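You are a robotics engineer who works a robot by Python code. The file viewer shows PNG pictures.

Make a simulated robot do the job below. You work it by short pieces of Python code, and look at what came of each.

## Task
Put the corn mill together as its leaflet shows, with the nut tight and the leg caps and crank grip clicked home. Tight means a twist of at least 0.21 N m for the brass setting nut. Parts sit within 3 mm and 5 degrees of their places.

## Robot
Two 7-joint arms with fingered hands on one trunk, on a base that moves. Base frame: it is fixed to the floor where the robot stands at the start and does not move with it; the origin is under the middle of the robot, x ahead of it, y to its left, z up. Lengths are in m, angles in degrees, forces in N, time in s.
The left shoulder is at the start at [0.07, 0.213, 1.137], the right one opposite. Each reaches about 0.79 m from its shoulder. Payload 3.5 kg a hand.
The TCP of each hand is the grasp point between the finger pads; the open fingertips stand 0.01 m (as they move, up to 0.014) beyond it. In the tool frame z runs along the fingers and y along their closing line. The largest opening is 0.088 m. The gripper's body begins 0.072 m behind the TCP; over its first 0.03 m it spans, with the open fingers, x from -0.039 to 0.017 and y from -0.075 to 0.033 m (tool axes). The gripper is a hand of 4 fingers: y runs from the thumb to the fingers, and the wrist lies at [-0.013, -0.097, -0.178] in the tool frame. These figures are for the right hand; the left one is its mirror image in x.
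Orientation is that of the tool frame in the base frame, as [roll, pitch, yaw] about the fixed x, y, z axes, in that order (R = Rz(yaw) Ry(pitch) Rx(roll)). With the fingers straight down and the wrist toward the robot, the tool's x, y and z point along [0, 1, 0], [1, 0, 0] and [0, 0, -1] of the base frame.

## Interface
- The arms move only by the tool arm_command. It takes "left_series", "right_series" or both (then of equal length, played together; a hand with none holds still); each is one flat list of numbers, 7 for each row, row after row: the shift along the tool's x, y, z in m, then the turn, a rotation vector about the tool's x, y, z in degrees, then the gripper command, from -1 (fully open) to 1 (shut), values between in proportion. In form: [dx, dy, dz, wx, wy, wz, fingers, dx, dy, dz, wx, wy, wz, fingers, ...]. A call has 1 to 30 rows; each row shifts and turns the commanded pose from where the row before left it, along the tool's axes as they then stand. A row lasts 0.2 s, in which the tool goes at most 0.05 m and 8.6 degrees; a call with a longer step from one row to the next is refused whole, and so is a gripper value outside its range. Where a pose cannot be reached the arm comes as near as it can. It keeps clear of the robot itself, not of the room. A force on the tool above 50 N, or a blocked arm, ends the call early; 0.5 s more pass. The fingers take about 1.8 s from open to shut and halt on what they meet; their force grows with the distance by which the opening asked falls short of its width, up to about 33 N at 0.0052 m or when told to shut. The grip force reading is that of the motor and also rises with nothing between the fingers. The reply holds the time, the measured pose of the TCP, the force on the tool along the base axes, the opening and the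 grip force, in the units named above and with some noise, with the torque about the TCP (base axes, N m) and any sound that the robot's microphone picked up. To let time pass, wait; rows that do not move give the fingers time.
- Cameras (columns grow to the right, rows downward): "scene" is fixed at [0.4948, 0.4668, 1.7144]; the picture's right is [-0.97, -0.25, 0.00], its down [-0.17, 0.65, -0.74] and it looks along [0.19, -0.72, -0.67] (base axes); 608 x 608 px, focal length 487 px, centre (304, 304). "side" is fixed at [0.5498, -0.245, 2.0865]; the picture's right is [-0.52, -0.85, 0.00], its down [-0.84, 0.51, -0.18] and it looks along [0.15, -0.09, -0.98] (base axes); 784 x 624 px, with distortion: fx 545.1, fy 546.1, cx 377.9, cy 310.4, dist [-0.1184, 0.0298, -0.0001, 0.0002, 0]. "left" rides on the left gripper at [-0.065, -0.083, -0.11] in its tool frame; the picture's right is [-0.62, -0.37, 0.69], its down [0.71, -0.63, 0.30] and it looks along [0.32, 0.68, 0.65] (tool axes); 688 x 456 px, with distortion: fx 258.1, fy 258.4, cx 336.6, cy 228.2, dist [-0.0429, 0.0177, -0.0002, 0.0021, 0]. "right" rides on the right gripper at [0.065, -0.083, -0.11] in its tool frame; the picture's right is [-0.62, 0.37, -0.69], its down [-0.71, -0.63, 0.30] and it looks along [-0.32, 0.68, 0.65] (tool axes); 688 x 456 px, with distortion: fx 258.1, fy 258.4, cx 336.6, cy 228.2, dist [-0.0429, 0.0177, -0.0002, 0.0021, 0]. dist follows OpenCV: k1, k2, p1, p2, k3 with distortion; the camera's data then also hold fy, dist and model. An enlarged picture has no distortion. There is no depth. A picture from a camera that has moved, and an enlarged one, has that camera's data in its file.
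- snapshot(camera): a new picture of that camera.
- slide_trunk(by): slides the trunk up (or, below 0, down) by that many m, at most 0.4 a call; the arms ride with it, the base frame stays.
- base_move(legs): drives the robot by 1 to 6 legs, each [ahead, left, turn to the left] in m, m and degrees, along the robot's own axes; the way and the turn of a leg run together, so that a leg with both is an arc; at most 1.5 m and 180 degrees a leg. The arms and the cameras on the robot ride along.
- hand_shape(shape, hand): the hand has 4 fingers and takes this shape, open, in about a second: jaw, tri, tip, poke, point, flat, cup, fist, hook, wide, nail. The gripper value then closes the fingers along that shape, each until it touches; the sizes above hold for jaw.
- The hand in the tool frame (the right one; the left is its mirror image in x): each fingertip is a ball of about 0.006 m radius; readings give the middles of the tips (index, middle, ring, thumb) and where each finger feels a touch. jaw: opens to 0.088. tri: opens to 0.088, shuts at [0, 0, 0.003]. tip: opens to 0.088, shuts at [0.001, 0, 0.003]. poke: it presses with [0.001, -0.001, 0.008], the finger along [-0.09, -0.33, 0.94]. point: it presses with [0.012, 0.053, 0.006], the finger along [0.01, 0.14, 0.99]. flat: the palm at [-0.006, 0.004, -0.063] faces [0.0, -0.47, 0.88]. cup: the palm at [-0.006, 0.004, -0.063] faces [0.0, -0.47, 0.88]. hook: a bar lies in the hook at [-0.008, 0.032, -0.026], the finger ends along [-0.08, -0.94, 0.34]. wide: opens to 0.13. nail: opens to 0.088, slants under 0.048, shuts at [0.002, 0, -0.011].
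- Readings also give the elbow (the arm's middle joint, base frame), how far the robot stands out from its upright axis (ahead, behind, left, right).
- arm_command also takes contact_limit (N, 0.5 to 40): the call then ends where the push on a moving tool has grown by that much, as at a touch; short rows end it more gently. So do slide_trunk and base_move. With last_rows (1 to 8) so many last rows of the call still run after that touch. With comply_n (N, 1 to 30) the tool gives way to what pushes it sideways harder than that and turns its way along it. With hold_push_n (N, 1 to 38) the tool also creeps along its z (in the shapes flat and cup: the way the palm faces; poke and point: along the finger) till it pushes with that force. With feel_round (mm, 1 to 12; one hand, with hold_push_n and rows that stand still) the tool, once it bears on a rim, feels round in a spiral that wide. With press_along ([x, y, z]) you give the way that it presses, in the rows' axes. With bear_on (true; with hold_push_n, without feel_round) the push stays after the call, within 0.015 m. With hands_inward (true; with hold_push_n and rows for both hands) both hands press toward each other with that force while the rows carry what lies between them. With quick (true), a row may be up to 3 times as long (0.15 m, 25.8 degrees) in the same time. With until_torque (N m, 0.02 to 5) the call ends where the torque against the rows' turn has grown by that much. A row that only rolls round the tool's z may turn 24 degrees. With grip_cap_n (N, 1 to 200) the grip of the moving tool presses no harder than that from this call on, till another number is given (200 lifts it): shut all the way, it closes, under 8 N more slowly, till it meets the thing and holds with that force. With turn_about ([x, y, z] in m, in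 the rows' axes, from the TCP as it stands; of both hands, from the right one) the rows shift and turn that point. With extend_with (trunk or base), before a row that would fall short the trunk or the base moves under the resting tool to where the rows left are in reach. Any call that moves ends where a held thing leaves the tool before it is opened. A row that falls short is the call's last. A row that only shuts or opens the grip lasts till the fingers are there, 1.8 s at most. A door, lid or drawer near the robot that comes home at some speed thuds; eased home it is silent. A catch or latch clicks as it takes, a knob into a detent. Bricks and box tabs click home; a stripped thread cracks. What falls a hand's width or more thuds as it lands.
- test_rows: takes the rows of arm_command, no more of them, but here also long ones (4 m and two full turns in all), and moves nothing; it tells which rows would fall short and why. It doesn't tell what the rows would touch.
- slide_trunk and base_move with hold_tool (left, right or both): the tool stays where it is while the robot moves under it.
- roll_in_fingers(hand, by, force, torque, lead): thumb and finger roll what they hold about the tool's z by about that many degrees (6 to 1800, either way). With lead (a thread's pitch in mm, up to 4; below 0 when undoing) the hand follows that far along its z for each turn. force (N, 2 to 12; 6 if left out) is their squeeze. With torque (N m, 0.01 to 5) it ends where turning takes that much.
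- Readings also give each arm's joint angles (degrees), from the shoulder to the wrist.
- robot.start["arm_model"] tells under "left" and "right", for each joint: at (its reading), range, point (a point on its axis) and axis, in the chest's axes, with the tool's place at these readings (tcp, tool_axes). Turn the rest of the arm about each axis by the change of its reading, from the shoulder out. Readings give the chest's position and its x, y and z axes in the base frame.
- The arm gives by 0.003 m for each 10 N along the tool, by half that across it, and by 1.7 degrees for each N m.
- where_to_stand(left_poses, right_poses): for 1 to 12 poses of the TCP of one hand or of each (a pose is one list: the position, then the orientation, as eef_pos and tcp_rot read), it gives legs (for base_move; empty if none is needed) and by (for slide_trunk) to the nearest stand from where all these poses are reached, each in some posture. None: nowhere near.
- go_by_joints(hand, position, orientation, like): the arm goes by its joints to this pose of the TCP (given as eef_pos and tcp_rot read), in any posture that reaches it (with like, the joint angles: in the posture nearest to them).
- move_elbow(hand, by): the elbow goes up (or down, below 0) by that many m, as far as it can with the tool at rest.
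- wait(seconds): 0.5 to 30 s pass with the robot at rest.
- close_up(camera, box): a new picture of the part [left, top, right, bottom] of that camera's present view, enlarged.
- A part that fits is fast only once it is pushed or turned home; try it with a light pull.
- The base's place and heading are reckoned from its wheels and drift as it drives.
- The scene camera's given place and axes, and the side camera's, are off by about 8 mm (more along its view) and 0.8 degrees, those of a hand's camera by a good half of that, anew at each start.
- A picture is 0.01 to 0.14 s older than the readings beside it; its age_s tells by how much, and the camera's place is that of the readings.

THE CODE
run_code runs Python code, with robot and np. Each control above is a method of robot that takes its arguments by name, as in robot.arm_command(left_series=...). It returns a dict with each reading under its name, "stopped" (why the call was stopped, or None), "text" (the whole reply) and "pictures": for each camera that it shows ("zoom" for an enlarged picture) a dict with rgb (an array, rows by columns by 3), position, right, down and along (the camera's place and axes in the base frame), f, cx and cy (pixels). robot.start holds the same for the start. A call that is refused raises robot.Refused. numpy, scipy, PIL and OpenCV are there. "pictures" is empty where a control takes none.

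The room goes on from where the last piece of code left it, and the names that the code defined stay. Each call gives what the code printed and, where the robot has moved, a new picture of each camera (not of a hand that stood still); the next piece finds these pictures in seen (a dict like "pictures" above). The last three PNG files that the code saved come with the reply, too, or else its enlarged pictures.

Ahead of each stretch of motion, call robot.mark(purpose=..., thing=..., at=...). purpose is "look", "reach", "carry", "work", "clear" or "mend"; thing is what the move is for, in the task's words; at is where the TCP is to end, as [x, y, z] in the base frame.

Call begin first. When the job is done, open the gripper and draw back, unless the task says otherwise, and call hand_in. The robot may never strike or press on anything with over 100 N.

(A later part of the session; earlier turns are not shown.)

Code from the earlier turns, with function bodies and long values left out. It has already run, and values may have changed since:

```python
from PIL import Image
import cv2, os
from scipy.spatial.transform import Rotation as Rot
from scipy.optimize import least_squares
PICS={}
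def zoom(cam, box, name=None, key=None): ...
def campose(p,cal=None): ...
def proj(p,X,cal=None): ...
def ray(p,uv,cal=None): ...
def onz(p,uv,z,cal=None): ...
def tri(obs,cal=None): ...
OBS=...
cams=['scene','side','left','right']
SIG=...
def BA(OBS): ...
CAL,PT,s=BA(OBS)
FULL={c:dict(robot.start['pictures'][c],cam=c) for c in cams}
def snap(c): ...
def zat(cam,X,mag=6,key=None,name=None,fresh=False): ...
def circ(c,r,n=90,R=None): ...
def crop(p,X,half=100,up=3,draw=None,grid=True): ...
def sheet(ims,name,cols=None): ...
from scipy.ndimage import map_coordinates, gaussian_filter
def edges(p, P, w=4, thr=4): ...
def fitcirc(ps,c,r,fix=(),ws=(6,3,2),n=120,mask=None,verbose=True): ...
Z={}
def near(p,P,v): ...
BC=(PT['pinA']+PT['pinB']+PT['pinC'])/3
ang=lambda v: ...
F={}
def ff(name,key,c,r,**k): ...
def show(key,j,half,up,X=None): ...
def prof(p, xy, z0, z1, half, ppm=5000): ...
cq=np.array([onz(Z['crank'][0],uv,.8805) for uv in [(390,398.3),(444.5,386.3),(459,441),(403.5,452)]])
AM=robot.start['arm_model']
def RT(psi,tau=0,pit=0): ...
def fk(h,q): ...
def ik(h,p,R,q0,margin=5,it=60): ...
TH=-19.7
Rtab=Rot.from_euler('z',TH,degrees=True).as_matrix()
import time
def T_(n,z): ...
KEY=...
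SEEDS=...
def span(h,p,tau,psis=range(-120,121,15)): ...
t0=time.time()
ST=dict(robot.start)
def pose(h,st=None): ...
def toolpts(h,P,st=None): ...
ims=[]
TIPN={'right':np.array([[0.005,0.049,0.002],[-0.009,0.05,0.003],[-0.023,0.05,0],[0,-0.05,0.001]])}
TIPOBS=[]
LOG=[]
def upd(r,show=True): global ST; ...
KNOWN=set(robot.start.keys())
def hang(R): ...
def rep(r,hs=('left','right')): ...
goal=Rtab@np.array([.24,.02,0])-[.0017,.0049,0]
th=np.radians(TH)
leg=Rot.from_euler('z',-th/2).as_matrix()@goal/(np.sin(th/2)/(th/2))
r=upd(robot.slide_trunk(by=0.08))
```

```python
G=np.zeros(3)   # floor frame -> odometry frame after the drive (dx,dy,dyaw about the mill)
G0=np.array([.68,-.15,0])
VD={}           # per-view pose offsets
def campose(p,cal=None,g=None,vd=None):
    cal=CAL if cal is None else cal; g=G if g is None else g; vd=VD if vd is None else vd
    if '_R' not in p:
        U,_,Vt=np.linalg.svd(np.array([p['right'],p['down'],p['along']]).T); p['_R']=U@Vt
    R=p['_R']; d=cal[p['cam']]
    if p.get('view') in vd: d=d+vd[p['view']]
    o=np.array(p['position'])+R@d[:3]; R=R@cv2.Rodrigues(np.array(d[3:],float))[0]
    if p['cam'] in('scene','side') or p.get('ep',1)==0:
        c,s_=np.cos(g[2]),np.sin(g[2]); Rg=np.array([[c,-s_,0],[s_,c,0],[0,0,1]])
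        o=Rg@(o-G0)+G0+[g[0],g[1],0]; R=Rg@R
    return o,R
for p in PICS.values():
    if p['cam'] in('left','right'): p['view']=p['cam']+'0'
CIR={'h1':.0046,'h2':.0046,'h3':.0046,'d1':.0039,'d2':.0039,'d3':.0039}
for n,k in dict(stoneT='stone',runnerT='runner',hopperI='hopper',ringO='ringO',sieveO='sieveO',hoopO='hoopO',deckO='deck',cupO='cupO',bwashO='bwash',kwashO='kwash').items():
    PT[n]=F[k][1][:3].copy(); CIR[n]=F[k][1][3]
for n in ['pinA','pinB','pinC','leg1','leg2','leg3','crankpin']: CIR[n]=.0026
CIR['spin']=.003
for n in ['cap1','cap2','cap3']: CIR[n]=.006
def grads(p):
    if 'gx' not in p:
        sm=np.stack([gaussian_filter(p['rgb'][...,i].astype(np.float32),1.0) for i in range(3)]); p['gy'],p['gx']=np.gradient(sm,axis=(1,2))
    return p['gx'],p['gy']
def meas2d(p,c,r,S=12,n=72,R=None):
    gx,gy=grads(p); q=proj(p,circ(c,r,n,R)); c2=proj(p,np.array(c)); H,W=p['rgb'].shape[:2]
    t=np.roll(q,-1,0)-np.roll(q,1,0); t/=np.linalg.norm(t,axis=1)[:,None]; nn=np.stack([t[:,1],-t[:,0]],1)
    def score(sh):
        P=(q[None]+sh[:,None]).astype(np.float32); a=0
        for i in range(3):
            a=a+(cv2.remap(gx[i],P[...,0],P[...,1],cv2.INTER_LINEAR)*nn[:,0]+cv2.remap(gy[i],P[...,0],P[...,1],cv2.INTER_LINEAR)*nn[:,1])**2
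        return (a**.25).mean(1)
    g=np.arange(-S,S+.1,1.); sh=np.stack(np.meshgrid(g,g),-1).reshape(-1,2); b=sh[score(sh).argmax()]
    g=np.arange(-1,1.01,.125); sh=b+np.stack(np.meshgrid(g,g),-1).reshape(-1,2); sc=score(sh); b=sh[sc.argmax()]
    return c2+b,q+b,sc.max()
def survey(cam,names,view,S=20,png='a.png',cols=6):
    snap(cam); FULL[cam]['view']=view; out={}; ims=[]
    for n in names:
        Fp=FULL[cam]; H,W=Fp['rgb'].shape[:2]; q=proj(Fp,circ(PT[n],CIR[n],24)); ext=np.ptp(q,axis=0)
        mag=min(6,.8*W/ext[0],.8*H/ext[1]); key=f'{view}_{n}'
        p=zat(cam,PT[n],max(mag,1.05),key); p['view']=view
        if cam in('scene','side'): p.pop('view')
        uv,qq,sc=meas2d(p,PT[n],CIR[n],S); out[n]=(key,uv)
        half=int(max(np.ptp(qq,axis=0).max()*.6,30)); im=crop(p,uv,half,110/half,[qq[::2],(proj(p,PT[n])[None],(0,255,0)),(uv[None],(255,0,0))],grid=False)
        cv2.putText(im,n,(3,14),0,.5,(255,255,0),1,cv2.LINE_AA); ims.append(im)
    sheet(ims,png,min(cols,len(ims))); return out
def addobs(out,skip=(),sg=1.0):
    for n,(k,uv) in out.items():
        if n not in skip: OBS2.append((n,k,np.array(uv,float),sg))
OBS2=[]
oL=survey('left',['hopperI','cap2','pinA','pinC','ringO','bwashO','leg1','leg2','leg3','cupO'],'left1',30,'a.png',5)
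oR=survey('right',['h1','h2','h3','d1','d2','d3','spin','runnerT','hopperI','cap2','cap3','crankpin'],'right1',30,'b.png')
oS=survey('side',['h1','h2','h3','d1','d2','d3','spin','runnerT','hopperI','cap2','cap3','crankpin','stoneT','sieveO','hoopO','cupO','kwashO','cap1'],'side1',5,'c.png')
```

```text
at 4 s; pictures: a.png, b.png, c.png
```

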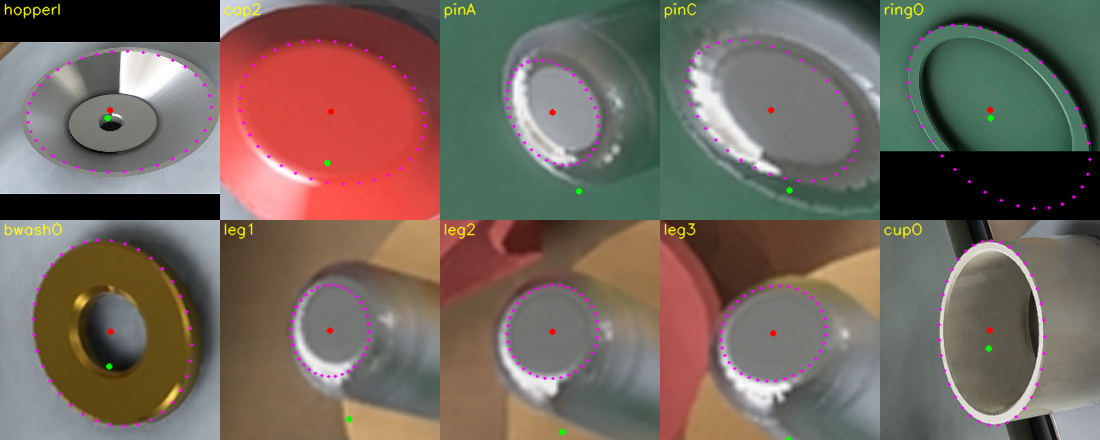

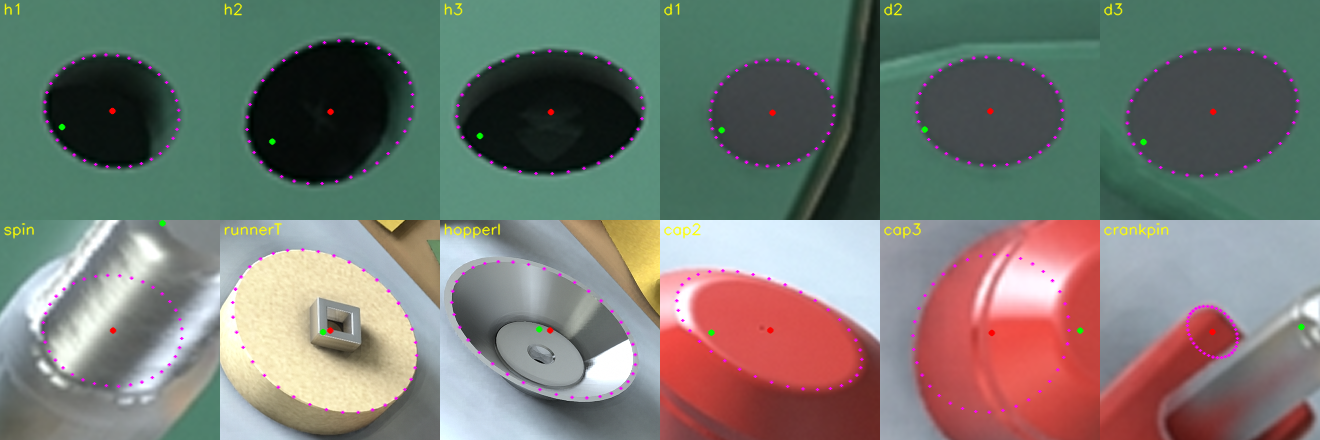

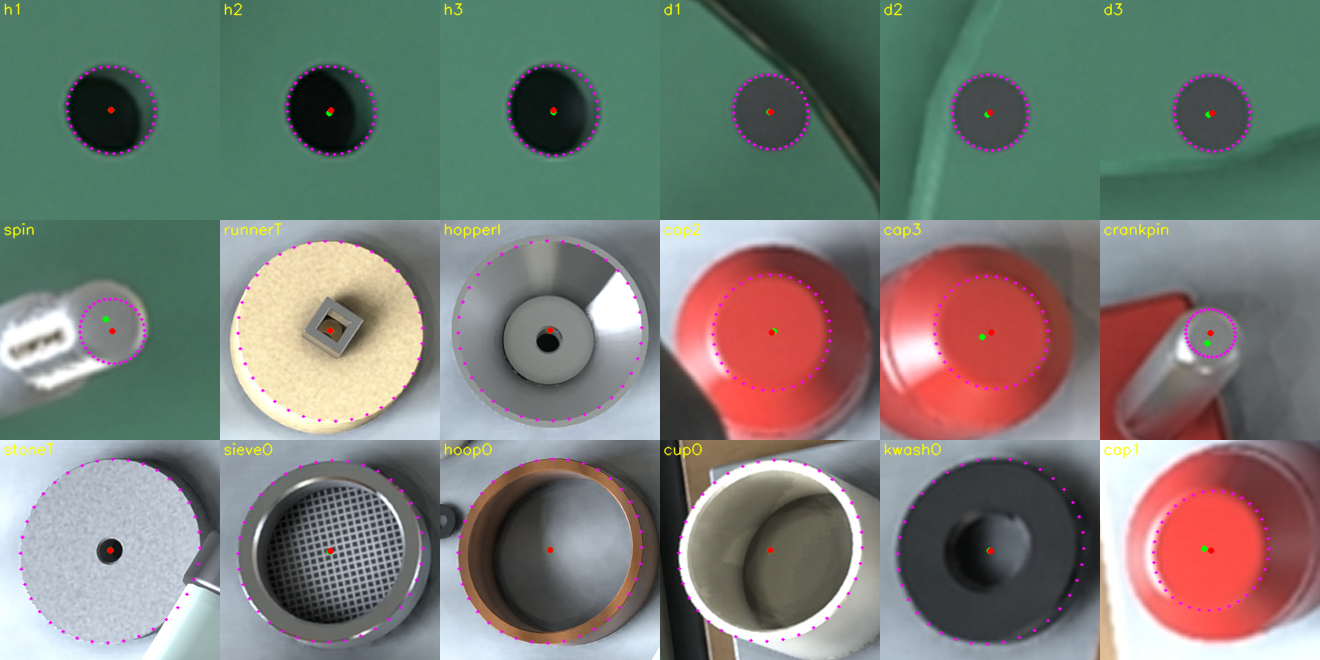

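```python
addobs(oL,sg=2.5); addobs(oR,skip=('spin','cap3','crankpin','cap2'),sg=1.5); addobs(oS,sg=.5)
for n in ['pinA','pinB','pinC','leg1','leg2','leg3','crankpin']: CIR[n]=.0022
for n in ['cap1','cap2','cap3']: CIR[n]=.0055
oC=survey('scene',['h1','runnerT','hopperI','cap2','stoneT','sieveO','hoopO','cupO','kwashO','bwashO','cap1','ringO','pinA','pinB','pinC','leg1','leg2','leg3'],'scene1',4,'a.png')
addobs(oC,skip=('h1',),sg=.6)
for j,(key,nm) in enumerate([('base0',0),('base2',2),('base3',3)]):
    p=Z['base'][nm]; PICS[key]=p; uv,_,_=meas2d(p,PT['ringO'],CIR['ringO'],4); OBS2.append(('ringO',key,uv,.6))
PICS['bw0']=Z['bwash'][0]; OBS2.append(('bwashO','bw0',meas2d(Z['bwash'][0],PT['bwashO'],CIR['bwashO'],3)[0],.6))
SAMEZ=[['h1','h2','h3'],['d1','d2','d3'],['pinA','pinB','pinC'],['leg1','leg2','leg3'],['cap1','cap2','cap3']]
CENT=[(['h1','h2','h3'],['spin']),(['d1','d2','d3'],['spin']),(['pinA','pinB','pinC'],['ringO'])]
from scipy.sparse import lil_matrix
def BA2(verbose=True):
    global CAL,G,VD
    allo=[(n,k,np.array(uv,float),.8) for n in OBS for k,uv in OBS[n].items()]+OBS2
    names=sorted({o[0] for o in allo}); ni={n:i for i,n in enumerate(names)}
    views=sorted({PICS[o[1]].get('view') for o in allo if PICS[o[1]].get('view')})
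    byp={}
    for n,k,uv,sg in allo: byp.setdefault(k,[]).append((ni[n],uv,sg))
    byp={k:(np.array([a[0] for a in v]),np.array([a[1] for a in v]),np.array([a[2] for a in v])) for k,v in byp.items()}
    X0=np.array([PT[n] for n in names]); nv=len(views); VS=np.r_[[.0003]*3,[np.radians(.06)]*3]
    def unpack(v): return {c:v[6*i:6*i+6] for i,c in enumerate(cams)},v[24:27],{w:v[27+6*i:33+6*i] for i,w in enumerate(views)},v[27+6*nv:].reshape(-1,3)
    def pj(p,X,cal,g,vd):
        o,R=campose(p,cal,g,vd); Y=(X-o)@R; return np.stack([p['f']*Y[:,0]/Y[:,2]+p['cx'],p['f']*Y[:,1]/Y[:,2]+p['cy']],1)
    def res(v,split=False):
        cal,g,vd,X=unpack(v); r=[]
        for k,(ii,uv,sg) in byp.items(): r.append(((pj(PICS[k],X[ii],cal,g,vd)-uv)/sg[:,None]).ravel())
        if split: return dict(zip(byp,r))
        for k,Xt,uv,sg in TIPOBS: r.append((pj(PICS[k],Xt[None],cal,np.zeros(3),{})[0]-uv)/sg)
        for c in cams: r.append(cal[c]/SIG[c])
        r.append(g/[.006,.006,.01])
        for w in views: r.append(vd[w]/VS)
        for grp in SAMEZ: z=X[[ni[n] for n in grp],2]; r.append((z-z.mean())/.0001)
        for a,b in CENT: r.append((X[[ni[n] for n in a],:2].mean(0)-X[[ni[n] for n in b],:2].mean(0))/.0001)
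        r.append(((X-X0)/.05).ravel())
        return np.concatenate(r)
    v0=np.r_[np.concatenate([CAL[c] for c in cams]),G,np.concatenate([VD.get(w,np.zeros(6)) for w in views]),X0.ravel()]
    s=least_squares(res,v0,loss='soft_l1',x_scale=1e-3,max_nfev=15)
    CAL,G,VD,X=unpack(s.x)
    for n,x in zip(names,X): PT[n]=x.copy()
    cov=np.linalg.inv(s.jac.T@s.jac); sd=np.sqrt(np.diag(cov))
    if verbose:
        for i,c in enumerate(cams): print(c,CAL[c][:3]*1000,np.degrees(CAL[c][3:]),'sd',sd[6*i:6*i+3]*1000)
        print('G',G[:2]*1000,np.degrees(G[2]),'cost',s.cost,len(s.fun))
        for w in views: print(' ',w,(VD[w][:3]*1000).round(2),np.degrees(VD[w][3:]).round(2))
        print('bad',[(k,np.abs(r).max().round(1)) for k,r in res(s.x,True).items() if np.abs(r).max()>2.5])
        print('tips',[tuple((pj(PICS[k],Xt[None],CAL,np.zeros(3),{})[0]-uv).round().tolist()) for k,Xt,uv,sg in TIPOBS])
        i=27+6*nv+3*ni['ringO']; print('ringO',PT['ringO'],'sd',sd[i:i+3]*1000)
t0=time.time(); BA2(); print(time.time()-t0)
for n in ['cupO','sieveO','bwashO','kwashO','stoneT','pinA','pinB','pinC','leg1','cap1','cap2','cap3','h1','spin']: print(n,PT[n])
```

```text
scene [ 2.3797 -1.1473 -1.2903] [ 0.449   0.1416 -0.0262] sd [2.6048 2.0073 2.9079]
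side [ -0.7565  -2.8197 -11.4065] [0.1942 0.0081 0.0858] sd [1.9556 2.6087 2.7418]
left [ 0.9966  3.6776 -3.8021] [ 0.4957  0.1339 -0.0012] sd [0.6813 0.8156 1.7043]
right [-1.0661 -2.3779  4.4358] [ 0.0401 -0.4354 -0.6179] sd [1.3474 0.6908 1.6772]
G [ 1.7444 -1.3167] -0.05432018496935945 cost 122.06067100267646 491
  left0 [-0.04 -0.11 -0.21] [ 0.13  0.02 -0.03]
  left1 [0.   0.86 0.13] [-0.13 -0.06  0.  ]
  right0 [-0.29  0.    0.09] [-0.01 -0.02  0.02]
  right1 [-0.18  0.11 -0.08] [-0.03 -0.15 -0.07]
bad [('S4', np.float64(2.5)), ('side1_spin', np.float64(5.4)), ('side1_cap3', np.float64(2.7)), ('scene1_cap1', np.float64(7.1)), ('scene1_pinA', np.float64(6.5)), ('scene1_pinC', np.float64(4.9)), ('scene1_leg1', np.float64(3.4)), ('scene1_leg2', np.float64(9.1))]
tips [(16.0, -1.0), (14.0, -6.0), (12.0, 0.0), (51.0, -12.0), (1.0, -1.0), (1.0, -3.0), (3.0, 4.0), (-7.0, -11.0)]
ringO [ 0.6797 -0.1501  0.8911] sd [1.8164 1.5424 2.2859]
3.357725143432617
cupO [0.9453 0.0345 0.9182]
sieveO [ 0.891  -0.0914  0.8894]
bwashO [ 0.8494 -0.144   0.8727]
kwashO [0.8796 0.0638 0.8723]
stoneT [0.7092 0.0826 0.8901]
pinA [ 0.7556 -0.1314  0.9063]
pinB [ 0.625  -0.0936  0.9063]
pinC [ 0.6585 -0.2256  0.9063]
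leg1 [ 0.8454 -0.2089  0.9945]
cap1 [0.6527 0.1556 0.8887]
cap2 [ 0.7272 -0.3054  0.8886]
cap3 [ 0.4876 -0.6547  0.8887]
h1 [ 0.5724 -0.5476  0.8768]
spin [ 0.4993 -0.5196  1.0143]
at 4 s; pictures: a.png
```

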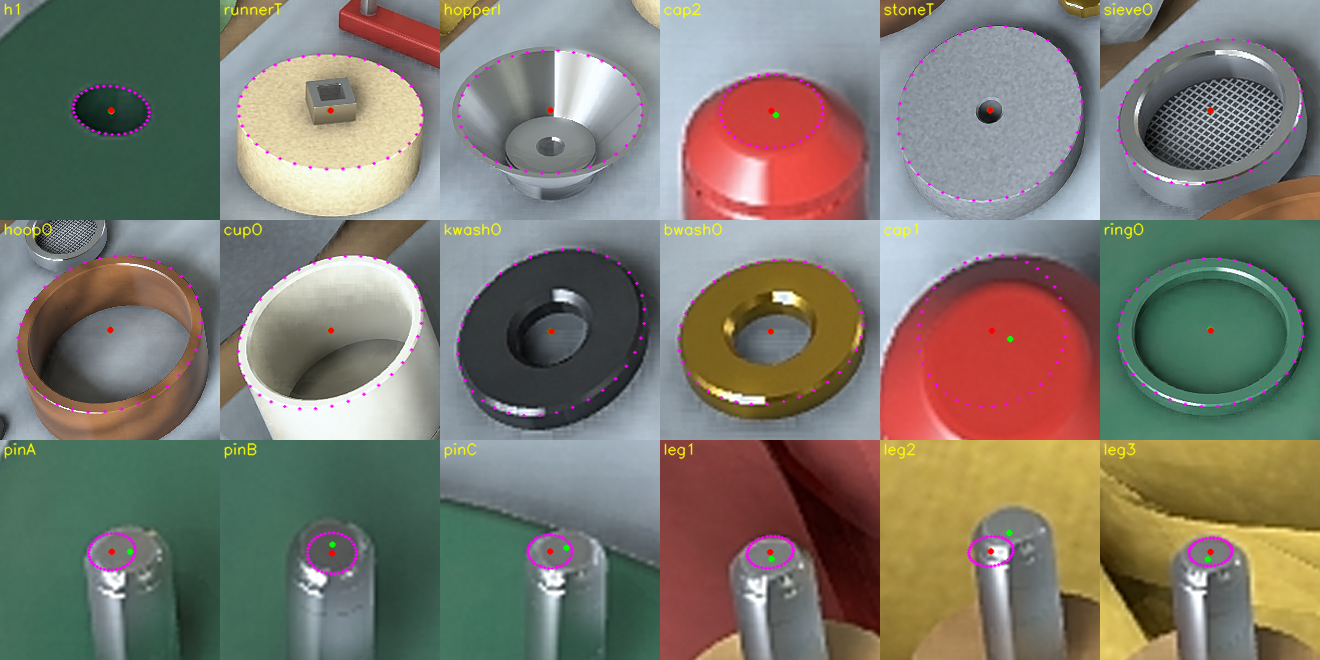

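```python
OBS2[:]=[o for o in OBS2 if o[1] not in('scene1_cap1','scene1_pinA','scene1_pinC','scene1_leg2','scene1_pinB','scene1_leg1','scene1_leg3')]
BA2(False)
from scipy.spatial.transform import Slerp
def HR(psi,tau=0,pit=0): return RT(psi+TH,tau,pit)
WMAX={'left':.088,'right':.088}; GR={'left':-1.,'right':-1.}; CMD={}
def gval(h,w): return float(np.clip(1-2*w/WMAX[h],-1,1))
def path(h,vias,v=.04,w=7.5,blend=.03,start=None,acc=3,n=None):
    # vias: (position, rotation or None, gripper value or None); returns poses, one for each row
    p0,R0=start or pose(h); P=[np.array(p0,float)];Rs=[R0];Gs=[GR[h]]
    for a in vias:
        a=list(a)+[None]*(3-len(a)); P.append(P[-1] if a[0] is None else np.array(a[0],float)); Rs.append(Rs[-1] if a[1] is None else a[1]); Gs.append(Gs[-1] if a[2] is None else a[2])
    P=np.array(P); K=len(P)-1; sl=Slerp(np.arange(K+1),Rot.from_matrix(np.array(Rs)))
    u=np.linspace(0,K,K*200+1); X=np.stack([np.interp(u,np.arange(K+1),P[:,i]) for i in range(3)],1)
    for k in range(1,K):
        la,lb=np.linalg.norm(P[k]-P[k-1]),np.linalg.norm(P[k+1]-P[k])
        if min(la,lb)<1e-4: continue
        b=min(blend,.45*la,.45*lb); ua,ub=k-b/la,k+b/lb; m=(u>ua)&(u<ub); t=np.where(u[m]<k,.5*(u[m]-ua)/(k-ua),.5+.5*(u[m]-k)/(ub-k))[:,None]
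        A=P[k]+(P[k-1]-P[k])*b/la; B=P[k]+(P[k+1]-P[k])*b/lb; X[m]=(1-t)**2*A+2*t*(1-t)*P[k]+t*t*B
    RR=sl(u); ds=np.maximum(np.linalg.norm(np.diff(X,axis=0),axis=1)/v,np.degrees((RR[:-1].inv()*RR[1:]).magnitude())/w)+1e-9
    S=np.r_[0,np.cumsum(ds)]; N=1
    while True:
        sp=np.minimum(1,np.minimum(np.arange(1,N+1),np.arange(N,0,-1))/acc)
        if sp.sum()>=S[-1]-1e-5 and (n is None or N>=n): break
        N+=1
    uu=np.interp(np.cumsum(sp)/sp.sum()*S[-1],S,u); uu[-1]=K
    return [(np.array([np.interp(a,u,X[:,i]) for i in range(3)]),sl(min(a,K)).as_matrix(),float(np.interp(a,np.arange(K+1),Gs))) for a in uu],(p0,R0)
def torows(pl):
    poses,(p,R)=pl; out=[]
    for q,Q,g in poses:
        out+=list(R.T@(q-p))+list(np.degrees(Rot.from_matrix(R.T@Q).as_rotvec()))+[g]; p,R=q,Q
    return [float(x) for x in out]
def test(**pl):
    n=max(len(v[0]) for v in pl.values()); a={}
    for h,v in pl.items(): a[h+'_series']=torows(v)+[0,0,0,0,0,0,v[0][-1][2]]*(n-len(v[0]))
    print(n,'rows:',robot.test_rows(**a)['text'])
def run(left=None,right=None,hold=0,show=True,**kw):
    pl={h:v for h,v in(('left',left),('right',right)) if v is not None}
    n=max(len(v[0]) for v in pl.values())+hold; ser={}
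    for h,v in pl.items(): ser[h]=torows(v)+[0,0,0,0,0,0,v[0][-1][2]]*(n-len(v[0]))
    for i in range(0,n,30):
        r=robot.arm_command(**{h+'_series':s[7*i:7*(i+30)] for h,s in ser.items()},**kw); upd(r,False)
        if r['stopped']: break
    for h,v in pl.items(): GR[h]=v[0][-1][2]; CMD[h]=v[0][-1][:2]
    if show:
        rep(r,list(pl))
        for h,v in pl.items():
            p,R=pose(h); print('   err mm',((p-CMD[h][0])*1000).round(1),'deg',np.degrees(Rot.from_matrix(R@CMD[h][1].T).as_rotvec()).round(2))
    return r
def shape(h,s):
    r=upd(robot.hand_shape(shape=s,hand=h),False); WMAX[h]=.13 if s=='wide' else .088; GR[h]=-1.; print(h,s,r[h+'_width'],r[h+'_fingertips'],r['stopped'])
def mark(purpose,thing,at): robot.mark(purpose=purpose,thing=thing,at=[round(float(x),4) for x in at])
def at(n,z): v=PT[n] if isinstance(n,str) else n; return np.array([v[0],v[1],z])
mark('reach','cup',at('cupO',.906))
shape('left','tri')
pl=path('left',[([.88,-.05,1.09],HR(10)),(at('cupO',.955),HR(15),gval('left',.078))],blend=.08)
test(left=pl)
```

```text
left tri 0.0866 [[-0.0075, 0.0493, 0.0022], [0.0071, 0.0497, 0.0032], [0.0203, -0.0056, -0.0431], [-0.0005, -0.0501, -0.0001]] None
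12 rows: every row is in reach
left fingertips at the last pose, as now bent (base frame): [[0.997, 0.024, 0.953], [0.999, 0.038, 0.952], [0.944, 0.056, 0.998], [0.899, 0.039, 0.954]]
at 5 s; pictures: scene, side
```

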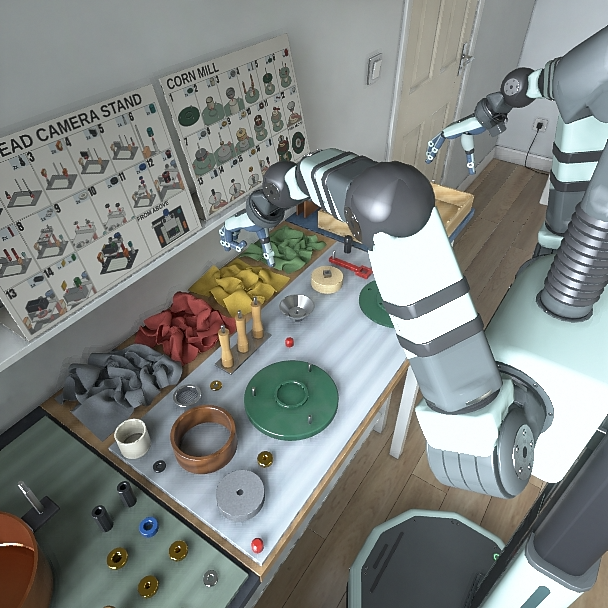

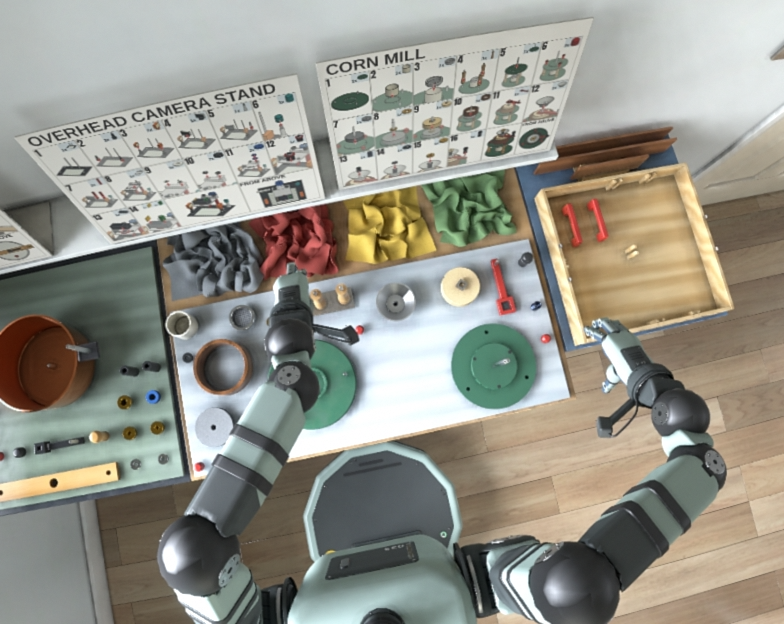

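```python
print('shelf corner',Rtab.T@tri([(FULL['side'],(558,153)),(FULL['scene'],(318,157))]))
r=run(left=pl)
oL=survey('left',['cupO','sieveO','bwashO','leg1','leg2','leg3'],'left2',30,'a.png')
print([ (n,(uv-proj(PICS[k],PT[n])).round(1)) for n,(k,uv) in oL.items()])
```

```text
shelf corner [ 1.021  -0.5065  1.1058]
t 8.5 stopped: None {"left joints allow a turn about the tool's z of": [80.0, -70.0]}
  left [0.9494 0.0354 0.9543] psi,tau,pit [14.8  0.  -0.3] F [-0.3, 0.2, -0.1] T [0.01, 0.02, 0.0] w 0.0788 gf 0.1 q [121, 23, 10, 80, 16, -1, -13]
   err mm [ 1.9  2.  -0.7] deg [-0.03 -0.3  -0.2 ]
[('cupO', array([ 24.9, -27.1])), ('sieveO', array([10.1, -5. ])), ('bwashO', array([-31., -31.])), ('leg1', array([-31., -31.])), ('leg2', array([-31., -31.])), ('leg3', array([-31., -31.]))]
at 8 s; pictures: scene, left, side, a.png
```

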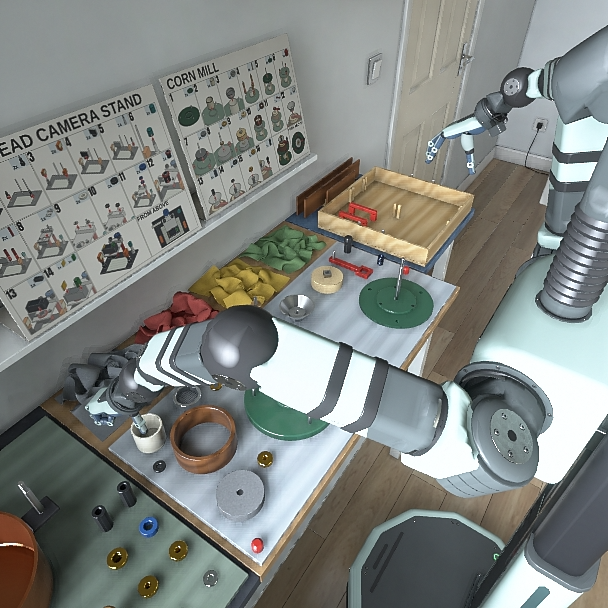

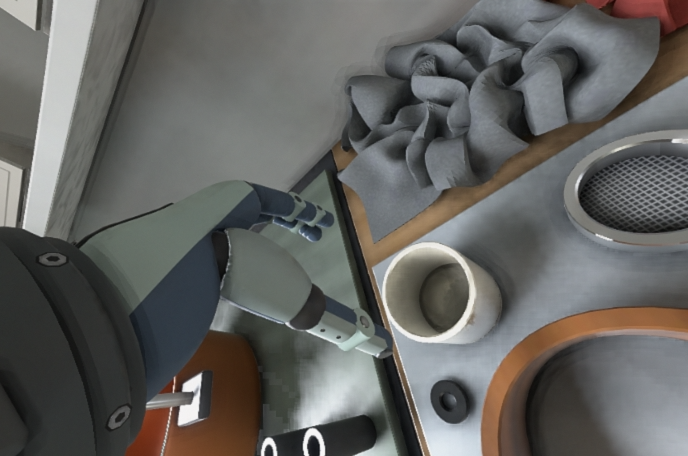

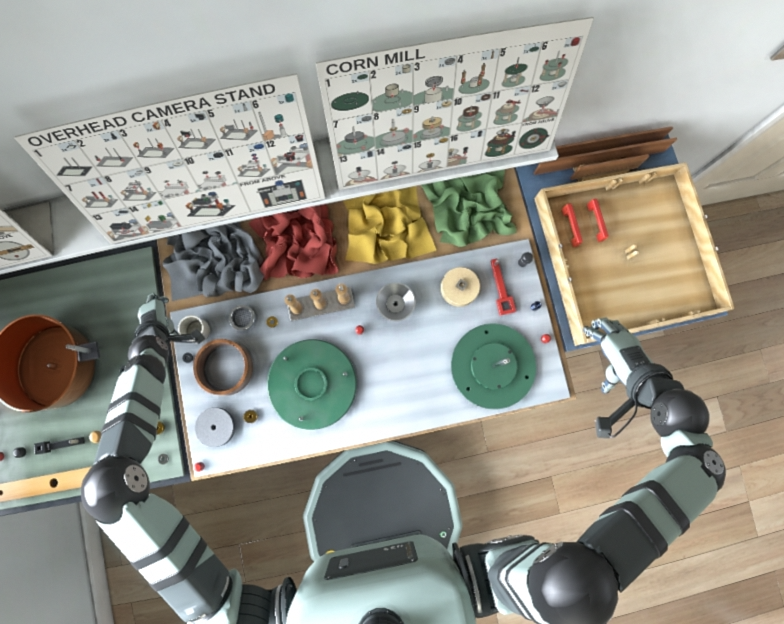

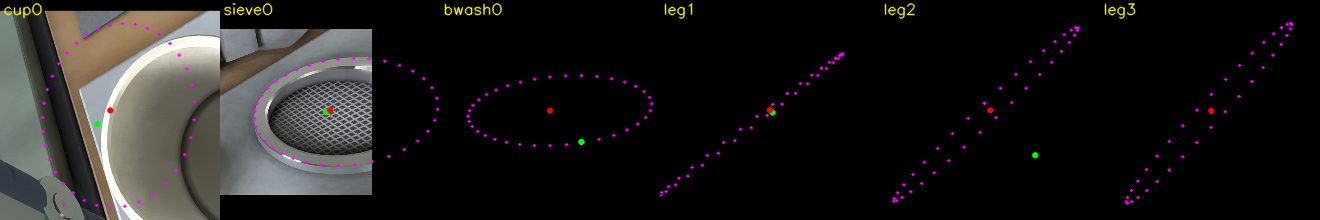

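```python
print(LOG[-1]); print(np.round([a[0] for a in pl[0]],3))
for c in ['scene','side']: snap(c)
Xc=onz(FULL['left'],(427,293),.9185); print(Xc,Xc-PT['cupO'])
ps=[zat('left',Xc,2.5),zat('scene',Xc),zat('side',Xc)]
v=fitcirc(ps[:1],Xc,.029,fix=(2,3),ws=(12,6,3))
sheet([crop(p,v[:3],220,1.3,[circ(v[:3],v[3])]) for p in ps],'a.png')
```

```text
t: 8.5
left_eef_pos: [0.9494, 0.0354, 0.9543]
left_tcp_rot: [179.7, 0.0, 85.1]
left_wrist_force: [-0.3, 0.2, -0.1]
left_wrist_torque: [0.01, 0.02, 0.0]
left_width: 0.0788
left_finger_force: 0.1
left_shape: tri
left_fingertips: [[-0.0074, 0.0443, 0.0031], [0.007, 0.0451, 0.0028], [0.0217, -0.0058, -0.0462], [0.0006, -0.0465, 0.0023]]
left_joint angles: [120.6, 23.2, 9.9, 79.5, 16.0, -1.1, -13.0]
left_elbow: [0.6408, 0.1262, 1.3338]
right_eef_pos: [0.4326, -0.594, 1.2303]
right_tcp_rot: [-179.8, -0.1, 69.9]
right_wrist_force: [-0.5, -0.1, 0.6]
right_wrist_torque: [0.04, 0.01, -0.01]
right_width: 0.0874
right_finger_force: 0.2
right_shape: jaw
right_fingertips: [[0.0051, 0.0488, 0.002], [-0.0089, 0.0499, 0.0027], [-0.0233, 0.0498, 0.0001], [0.0007, -0.0499, 0.0015]]
right_joint angles: [169.7, -3.6, -67.7, 115.0, -54.2, -30.8, -22.8]
right_elbow: [0.2818, -0.3214, 1.508]
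left joints allow a turn about the tool's z of: [80.0, -70.0]
trunk travel left (down, up): [-0.78, 0.06]
robot x, y, heading: [0.2343, -0.0723, -20.2]
stands out: [0.698, 0.265, 0.389, 0.483]
chest position: [0.2372, -0.0699, 1.2168]
chest axes: [[0.9392, -0.3435, -0.0029], [0.3435, 0.9392, 0.0], [0.0027, -0.001, 1.0]]
[[ 0.783 -0.226  1.173]
 [ 0.795 -0.205  1.163]
 [ 0.813 -0.172  1.147]
 [ 0.831 -0.14   1.132]
 [ 0.848 -0.108  1.117]
 [ 0.866 -0.077  1.099]
 [ 0.884 -0.049  1.076]
 [ 0.9   -0.025  1.048]
 [ 0.916 -0.005  1.018]
 [ 0.932  0.014  0.986]
 [ 0.942  0.027  0.965]
 [ 0.947  0.033  0.955]]
[0.9191 0.0132 0.9185] [-0.0284 -0.0202  0.0016]
  fit [0.921  0.0118 0.9185 0.029 ] n 64 med 0.87
at 8 s; pictures: a.png
```

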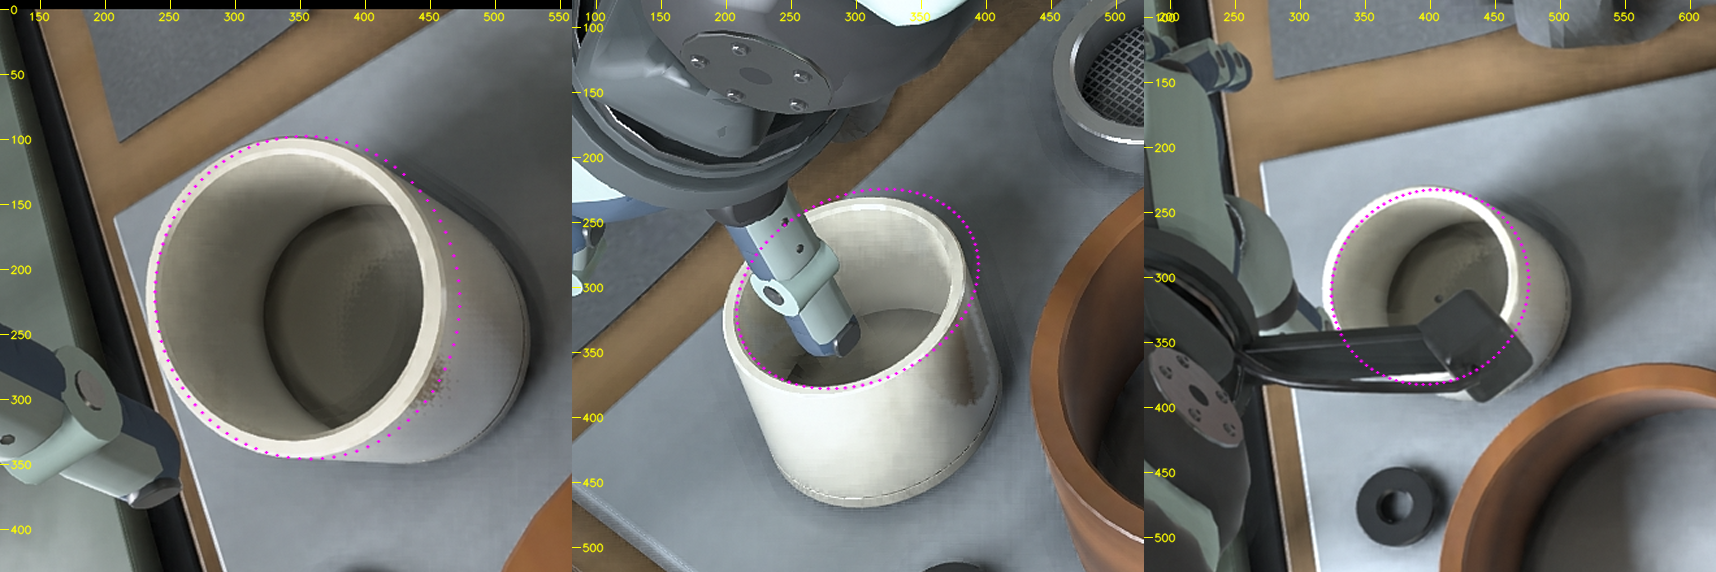

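```python
PT['cup2']=np.array([.9225,.0135,.9180]); CIR['cup2']=.029
oL=survey('left',['cup2','kwashO','sieveO','hoopO'],'left2',25,'a.png')
oC=survey('scene',['cup2'],'scene2',12,'b.png'); oS=survey('side',['cup2'],'side2',12,'c.png')
tips=toolpts('left',ST['left_fingertips'])
p1=zat('scene',tips[3],6,'sc_t2'); p2=zat('side',tips[0],6,'si_t2')
ims=[np.array(Image.open(f)) for f in ['a.png','b.png','c.png']]
Image.fromarray(np.hstack(ims)).save('a.png')
sheet([crop(p1,tips[3],50,5,[circ(tips[3],.006,30,campose(p1)[1]),tips[3]]),crop(p1,tips[1],50,5,[circ(tips[1],.006,30,campose(p1)[1]),tips[:2]]),crop(p2,tips[0],50,5,[circ(tips[0],.006,30,campose(p2)[1]),tips[:2]])],'b.png'); os.remove('c.png')
```

```text
at 8 s; pictures: a.png, b.png
```

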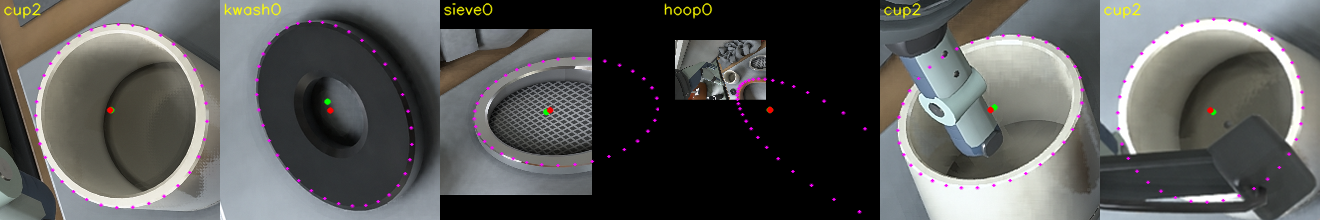

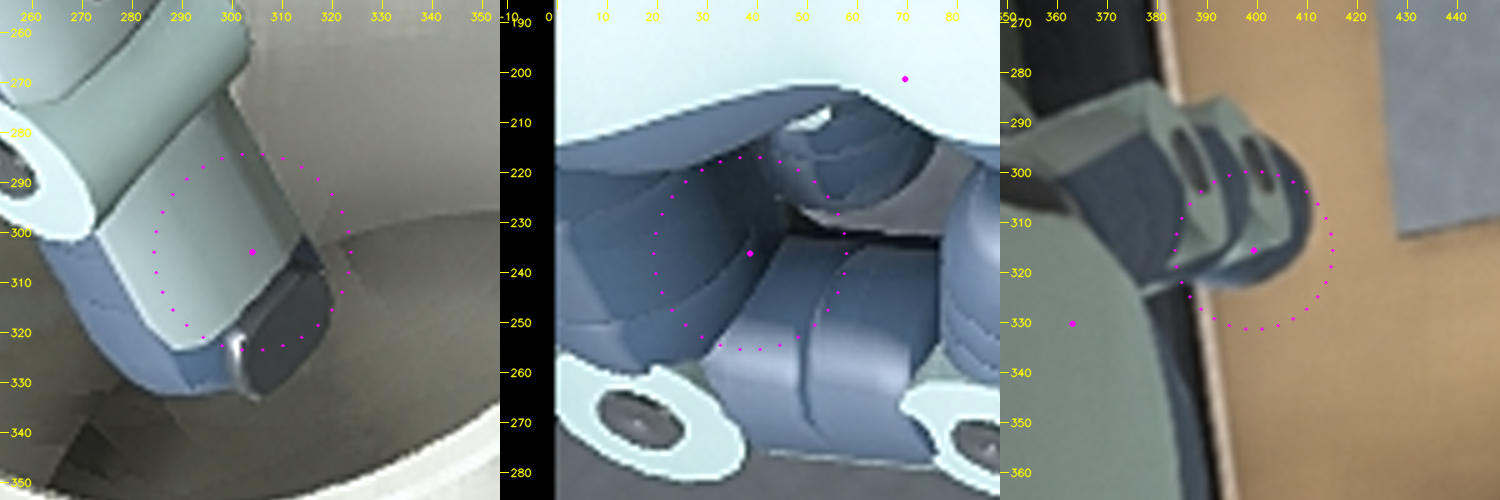

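```python
tipsR=toolpts('right',TIPN['right'])
ims=[]
for c in ['scene','side']:
    for i in (0,3):
        p=zat(c,tipsR[i],6,f'{c}_tR{i}'); Rc=campose(p)[1]
        ims.append(crop(p,tipsR[i],40,6,[circ(t,.006,24,Rc) for t in tipsR]+[tipsR]))
sheet(ims,'a.png',2)
print([proj(PICS[f'{c}_tR{i}'],tipsR[i]) for c in ['scene','side'] for i in (0,3)])
print([ (n,(uv-proj(PICS[k],PT[n])).round(1)) for o in (oL,oC,oS) for n,(k,uv) in o.items()])
```

```text
[array([304.2232, 303.9208]), array([304.161 , 304.0543]), array([384.3078, 312.8208]), array([382.694 , 308.8796])]
[('cup2', array([-2.1,  0. ])), ('kwashO', array([ 3.9, 12.1])), ('sieveO', array([10.1, -5. ])), ('hoopO', array([2.2, 0.1])), ('cup2', array([-3.9,  2.6])), ('cup2', array([-2.2, -1.4]))]
at 8 s; pictures: a.png
```

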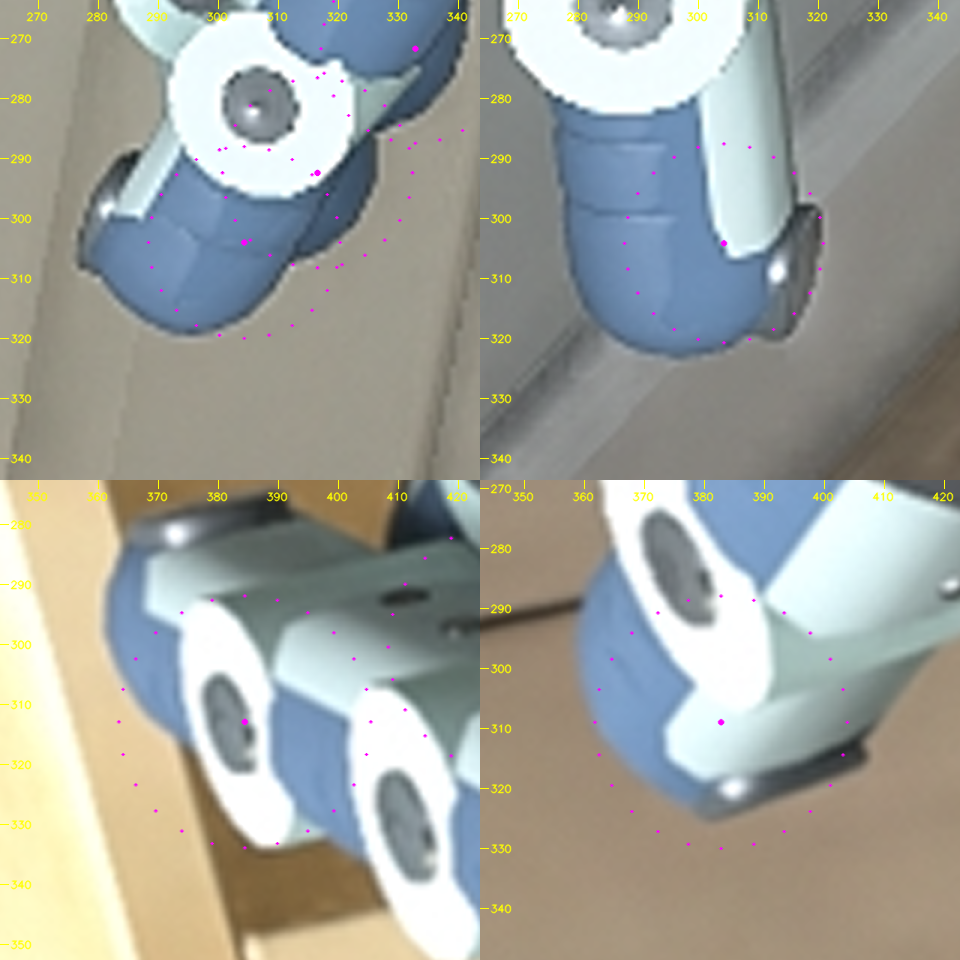

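```python
ROBS=[('scene_tR0',tipsR[0],(295,304),2),('scene_tR3',tipsR[3],(296,305),2),('side_tR0',tipsR[0],(381,298),3),('side_tR3',tipsR[3],(382,301),3),
      ('sc_t2',tips[3],(294,312),3),('si_t2',tips[0],(395,307.5),2.5)]
import inspect
def BA2(verbose=True,nf=25):
    global CAL,G,VD
    allo=[(n,k,np.array(uv,float),.8) for n in OBS for k,uv in OBS[n].items()]+OBS2
    names=sorted({o[0] for o in allo}); ni={n:i for i,n in enumerate(names)}
    views=sorted({PICS[o[1]].get('view') for o in allo if PICS[o[1]].get('view')})
    byp={}
    for n,k,uv,sg in allo: byp.setdefault(k,[]).append((ni[n],uv,sg))
    keys=list(byp); kk=np.concatenate([[j]*len(byp[k]) for j,k in enumerate(keys)]); II=np.array([a[0] for k in keys for a in byp[k]]); UV=np.array([a[1] for k in keys for a in byp[k]]); SG=np.array([a[2] for k in keys for a in byp[k]])
    # pictures that share one camera pose
    grp={}; gi=[]
    for k in keys:
        p=PICS[k]; sig=(p['cam'],p.get('view'),p.get('ep',1) if p['cam'] in('left','right') else 0,tuple(np.round(p['position'],5)),tuple(np.round(p['along'],5)),tuple(np.round(p['right'],5)))
        gi.append(grp.setdefault(sig,(len(grp),p))[0])
    gp=[v[1] for v in grp.values()]; GI=np.array(gi)[kk]; KF=np.array([[PICS[k]['f'],PICS[k]['cx'],PICS[k]['cy']] for k in keys])[kk]
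    X0=np.array([PT[n] for n in names]); nv=len(views); VS=np.r_[[.0004]*3,[np.radians(.1)]*3]
    def unpack(v): return {c:v[6*i:6*i+6] for i,c in enumerate(cams)},v[24:27],{w:v[27+6*i:33+6*i] for i,w in enumerate(views)},v[27+6*nv:].reshape(-1,3)
    def pj(p,X,cal,g,vd):
        o,R=campose(p,cal,g,vd); Y=(X-o)@R; return np.array([p['f']*Y[0]/Y[2]+p['cx'],p['f']*Y[1]/Y[2]+p['cy']])
    def res(v,split=False):
        cal,g,vd,X=unpack(v); cp=[campose(p,cal,g,vd) for p in gp]; O=np.array([c[0] for c in cp])[GI]; RR=np.array([c[1] for c in cp])[GI]
        Y=np.einsum('ni,nij->nj',X[II]-O,RR); e=(KF[:,:1]*Y[:,:2]/Y[:,2:]+KF[:,1:]-UV)/SG[:,None]
        if split: return e
        r=[e.ravel()]
        for k,Xt,uv,sg in TIPOBS: r.append((pj(PICS[k],Xt,cal,np.zeros(3),{})-uv)/sg)
        for k,Xt,uv,sg in ROBS: r.append((pj(PICS[k],Xt,cal,g,vd)-uv)/sg)
        for c in cams: r.append(cal[c]/SIG[c])
        r.append(g/[.006,.006,.01])
        for w in views: r.append(vd[w]/VS)
        for gr in SAMEZ: z=X[[ni[n] for n in gr],2]; r.append((z-z.mean())/.0001)
        for a,b in CENT: r.append((X[[ni[n] for n in a],:2].mean(0)-X[[ni[n] for n in b],:2].mean(0))/.0001)
        for n,ax,val,sg in ABS: r.append([(X[ni[n],ax]-val)/sg])
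        r.append(((X-X0)/.1).ravel())
        return np.concatenate(r)
    v0=np.r_[np.concatenate([CAL[c] for c in cams]),G,np.concatenate([VD.get(w,np.zeros(6)) for w in views]),X0.ravel()]
    s=least_squares(res,v0,loss='soft_l1',f_scale=1.5,x_scale=1e-3,max_nfev=nf)
    CAL,G,VD,X=unpack(s.x)
    for n,x in zip(names,X): PT[n]=x.copy()
    cov=np.linalg.inv(s.jac.T@s.jac); sd=np.sqrt(np.diag(cov))
    if verbose:
        for i,c in enumerate(cams): print(c,(CAL[c][:3]*1000).round(1),np.degrees(CAL[c][3:]).round(2),'sd',(sd[6*i:6*i+3]*1000).round(1))
        print('G',G[:2]*1000,np.degrees(G[2]).round(2),'cost',round(s.cost),len(s.fun),s.nfev)
        print(' '.join(f'{w}:{(VD[w][:3]*1000).round(1).tolist()}{np.degrees(VD[w][3:]).round(2).tolist()}' for w in views))
        e=res(s.x,True); print('bad',[(names[II[j]],keys[kk[j]],e[j].round(1).tolist()) for j in range(len(e)) if np.abs(e[j]).max()>3])
        print('tips',[tuple((pj(PICS[k],Xt,CAL,np.zeros(3),{})-uv).round().tolist()) for k,Xt,uv,sg in TIPOBS])
        print('rob',[tuple((pj(PICS[k],Xt,CAL,G,VD)-uv).round().tolist()) for k,Xt,uv,sg in ROBS])
        i=27+6*nv+3*ni['ringO']; print('ringO',PT['ringO'],'sd',sd[i:i+3]*1000)
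ABS=[]
addobs(oL,skip=('hoopO','sieveO'),sg=3); addobs(oC,sg=1); addobs(oS,sg=1)
t0=time.time(); BA2(); print(time.time()-t0)
for n in ['cup2','sieveO','bwashO','kwashO','stoneT','pinA','pinB','pinC','leg1','cap1','cap2','cap3','h1','spin']: print(n,PT[n])
```

```text
scene [ 4.3 -0.9 -1.1] [ 0.56  0.06 -0.18] sd [1.9 1.7 1. ]
side [ -1.6  -3.8 -12.5] [ 0.15  0.06 -0.12] sd [1.6 1.9 0.9]
left [ 1.5  3.3 -6. ] [ 0.46  0.06 -0.18] sd [0.6 0.6 0.8]
right [ 0.5 -2.3  3.6] [ 0.1  -0.42 -0.79] sd [0.7 0.6 0.9]
G [ 1.6715 -3.0924] -0.23 cost 75 506 12
left0:[-0.2, -0.1, -0.3][0.11, 0.03, -0.03] left1:[0.1, 0.1, 0.1][-0.05, -0.04, 0.02] left2:[0.1, 0.0, 0.0][0.01, 0.01, -0.01] right0:[-0.1, 0.0, 0.1][0.03, 0.0, 0.01] right1:[-0.0, 0.2, -0.2][-0.06, -0.06, -0.05]
bad [('spin', 'side1_spin', [-1.2, -4.6])]
tips [(2.0, 1.0), (0.0, -4.0), (-3.0, 1.0), (30.0, -18.0), (0.0, 2.0), (1.0, -1.0), (3.0, 4.0), (-18.0, -19.0)]
rob [(1.0, 1.0), (0.0, -0.0), (2.0, 4.0), (-0.0, -2.0), (-1.0, -1.0), (-1.0, 3.0)]
ringO [ 0.6786 -0.1525  0.8934] sd [0.4901 0.4658 0.8557]
0.881483793258667
cup2 [0.92   0.0129 0.9203]
sieveO [ 0.8895 -0.0937  0.8917]
bwashO [ 0.848  -0.1463  0.8751]
kwashO [0.878  0.0613 0.8746]
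stoneT [0.708  0.0801 0.8922]
pinA [ 0.7542 -0.1338  0.9084]
pinB [ 0.6242 -0.0962  0.9084]
pinC [ 0.6573 -0.2279  0.9085]
leg1 [ 0.8441 -0.2108  0.9964]
cap1 [0.6513 0.1531 0.8909]
cap2 [ 0.7261 -0.3075  0.8909]
cap3 [ 0.4867 -0.6569  0.8909]
h1 [ 0.5715 -0.5495  0.8798]
spin [ 0.4984 -0.5215  1.0168]
at 8 s; pictures: none, as the robot has not moved
```

```python
gp=at('cup2',.909)
mark('reach','cup',gp)
pl=path('left',[(gp+[0,0,.028],HR(-15),gval('left',.076)),(gp,None)],v=.025,blend=.012)
test(left=pl)
r=run(left=pl)
def close(h,cap,g=1.0,**kw):
    r=upd(robot.arm_command(**{h+'_series':[0,0,0,0,0,0,g]},grip_cap_n=cap,**kw),False); GR[h]=g; rep(r,[h]); print('   tips',r[h+'_fingertips']); return r
r=close('left',14)
```

```text
8 rows: every row is in reach
left fingertips at the last pose, as now bent (base frame): [[0.952, -0.019, 0.906], [0.96, -0.008, 0.907], [0.926, 0.033, 0.956], [0.881, 0.038, 0.907]]
t 10.6 stopped: None {"left joints allow a turn about the tool's z of": [60.0, -100.0]}
  left [0.9175 0.0131 0.9099] psi,tau,pit [-14.7  -0.1   0.2] F [-0.4, 0.7, 0.0] T [0.0, -0.01, 0.02] w 0.0765 gf 0.1 q [116, 28, 7, 80, -5, -5, -40]
   err mm [-2.5  0.2  0.9] deg [0.03 0.22 0.3 ]
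t 12.5 stopped: None {'left_mean force': [0.14, 0.1, -0.1], 'left_touch': [[-0.006, 0.0268, 0.0031], [0.0074, 0.0283, 0.0035], None, [-0.0004, -0.029, 0.003]], 'right_mean force': [0.04, -0.13, 0.01], "left joints allow a turn about the tool's z of": [60.0, -100.0]}
  left [0.9175 0.0132 0.9094] psi,tau,pit [-14.7  -0.2   0.2] F [-0.4, -0.7, 0.6] T [0.03, 0.01, 0.02] w 0.0504 gf 13.9 q [116, 28, 8, 80, -5, -5, -40]
   tips [[-0.006, 0.0313, 0.0036], [0.0071, 0.0324, 0.0038], [0.0207, -0.0061, -0.0489], [0.0006, -0.0321, 0.0028]]
at 12 s; pictures: scene, left, side
```

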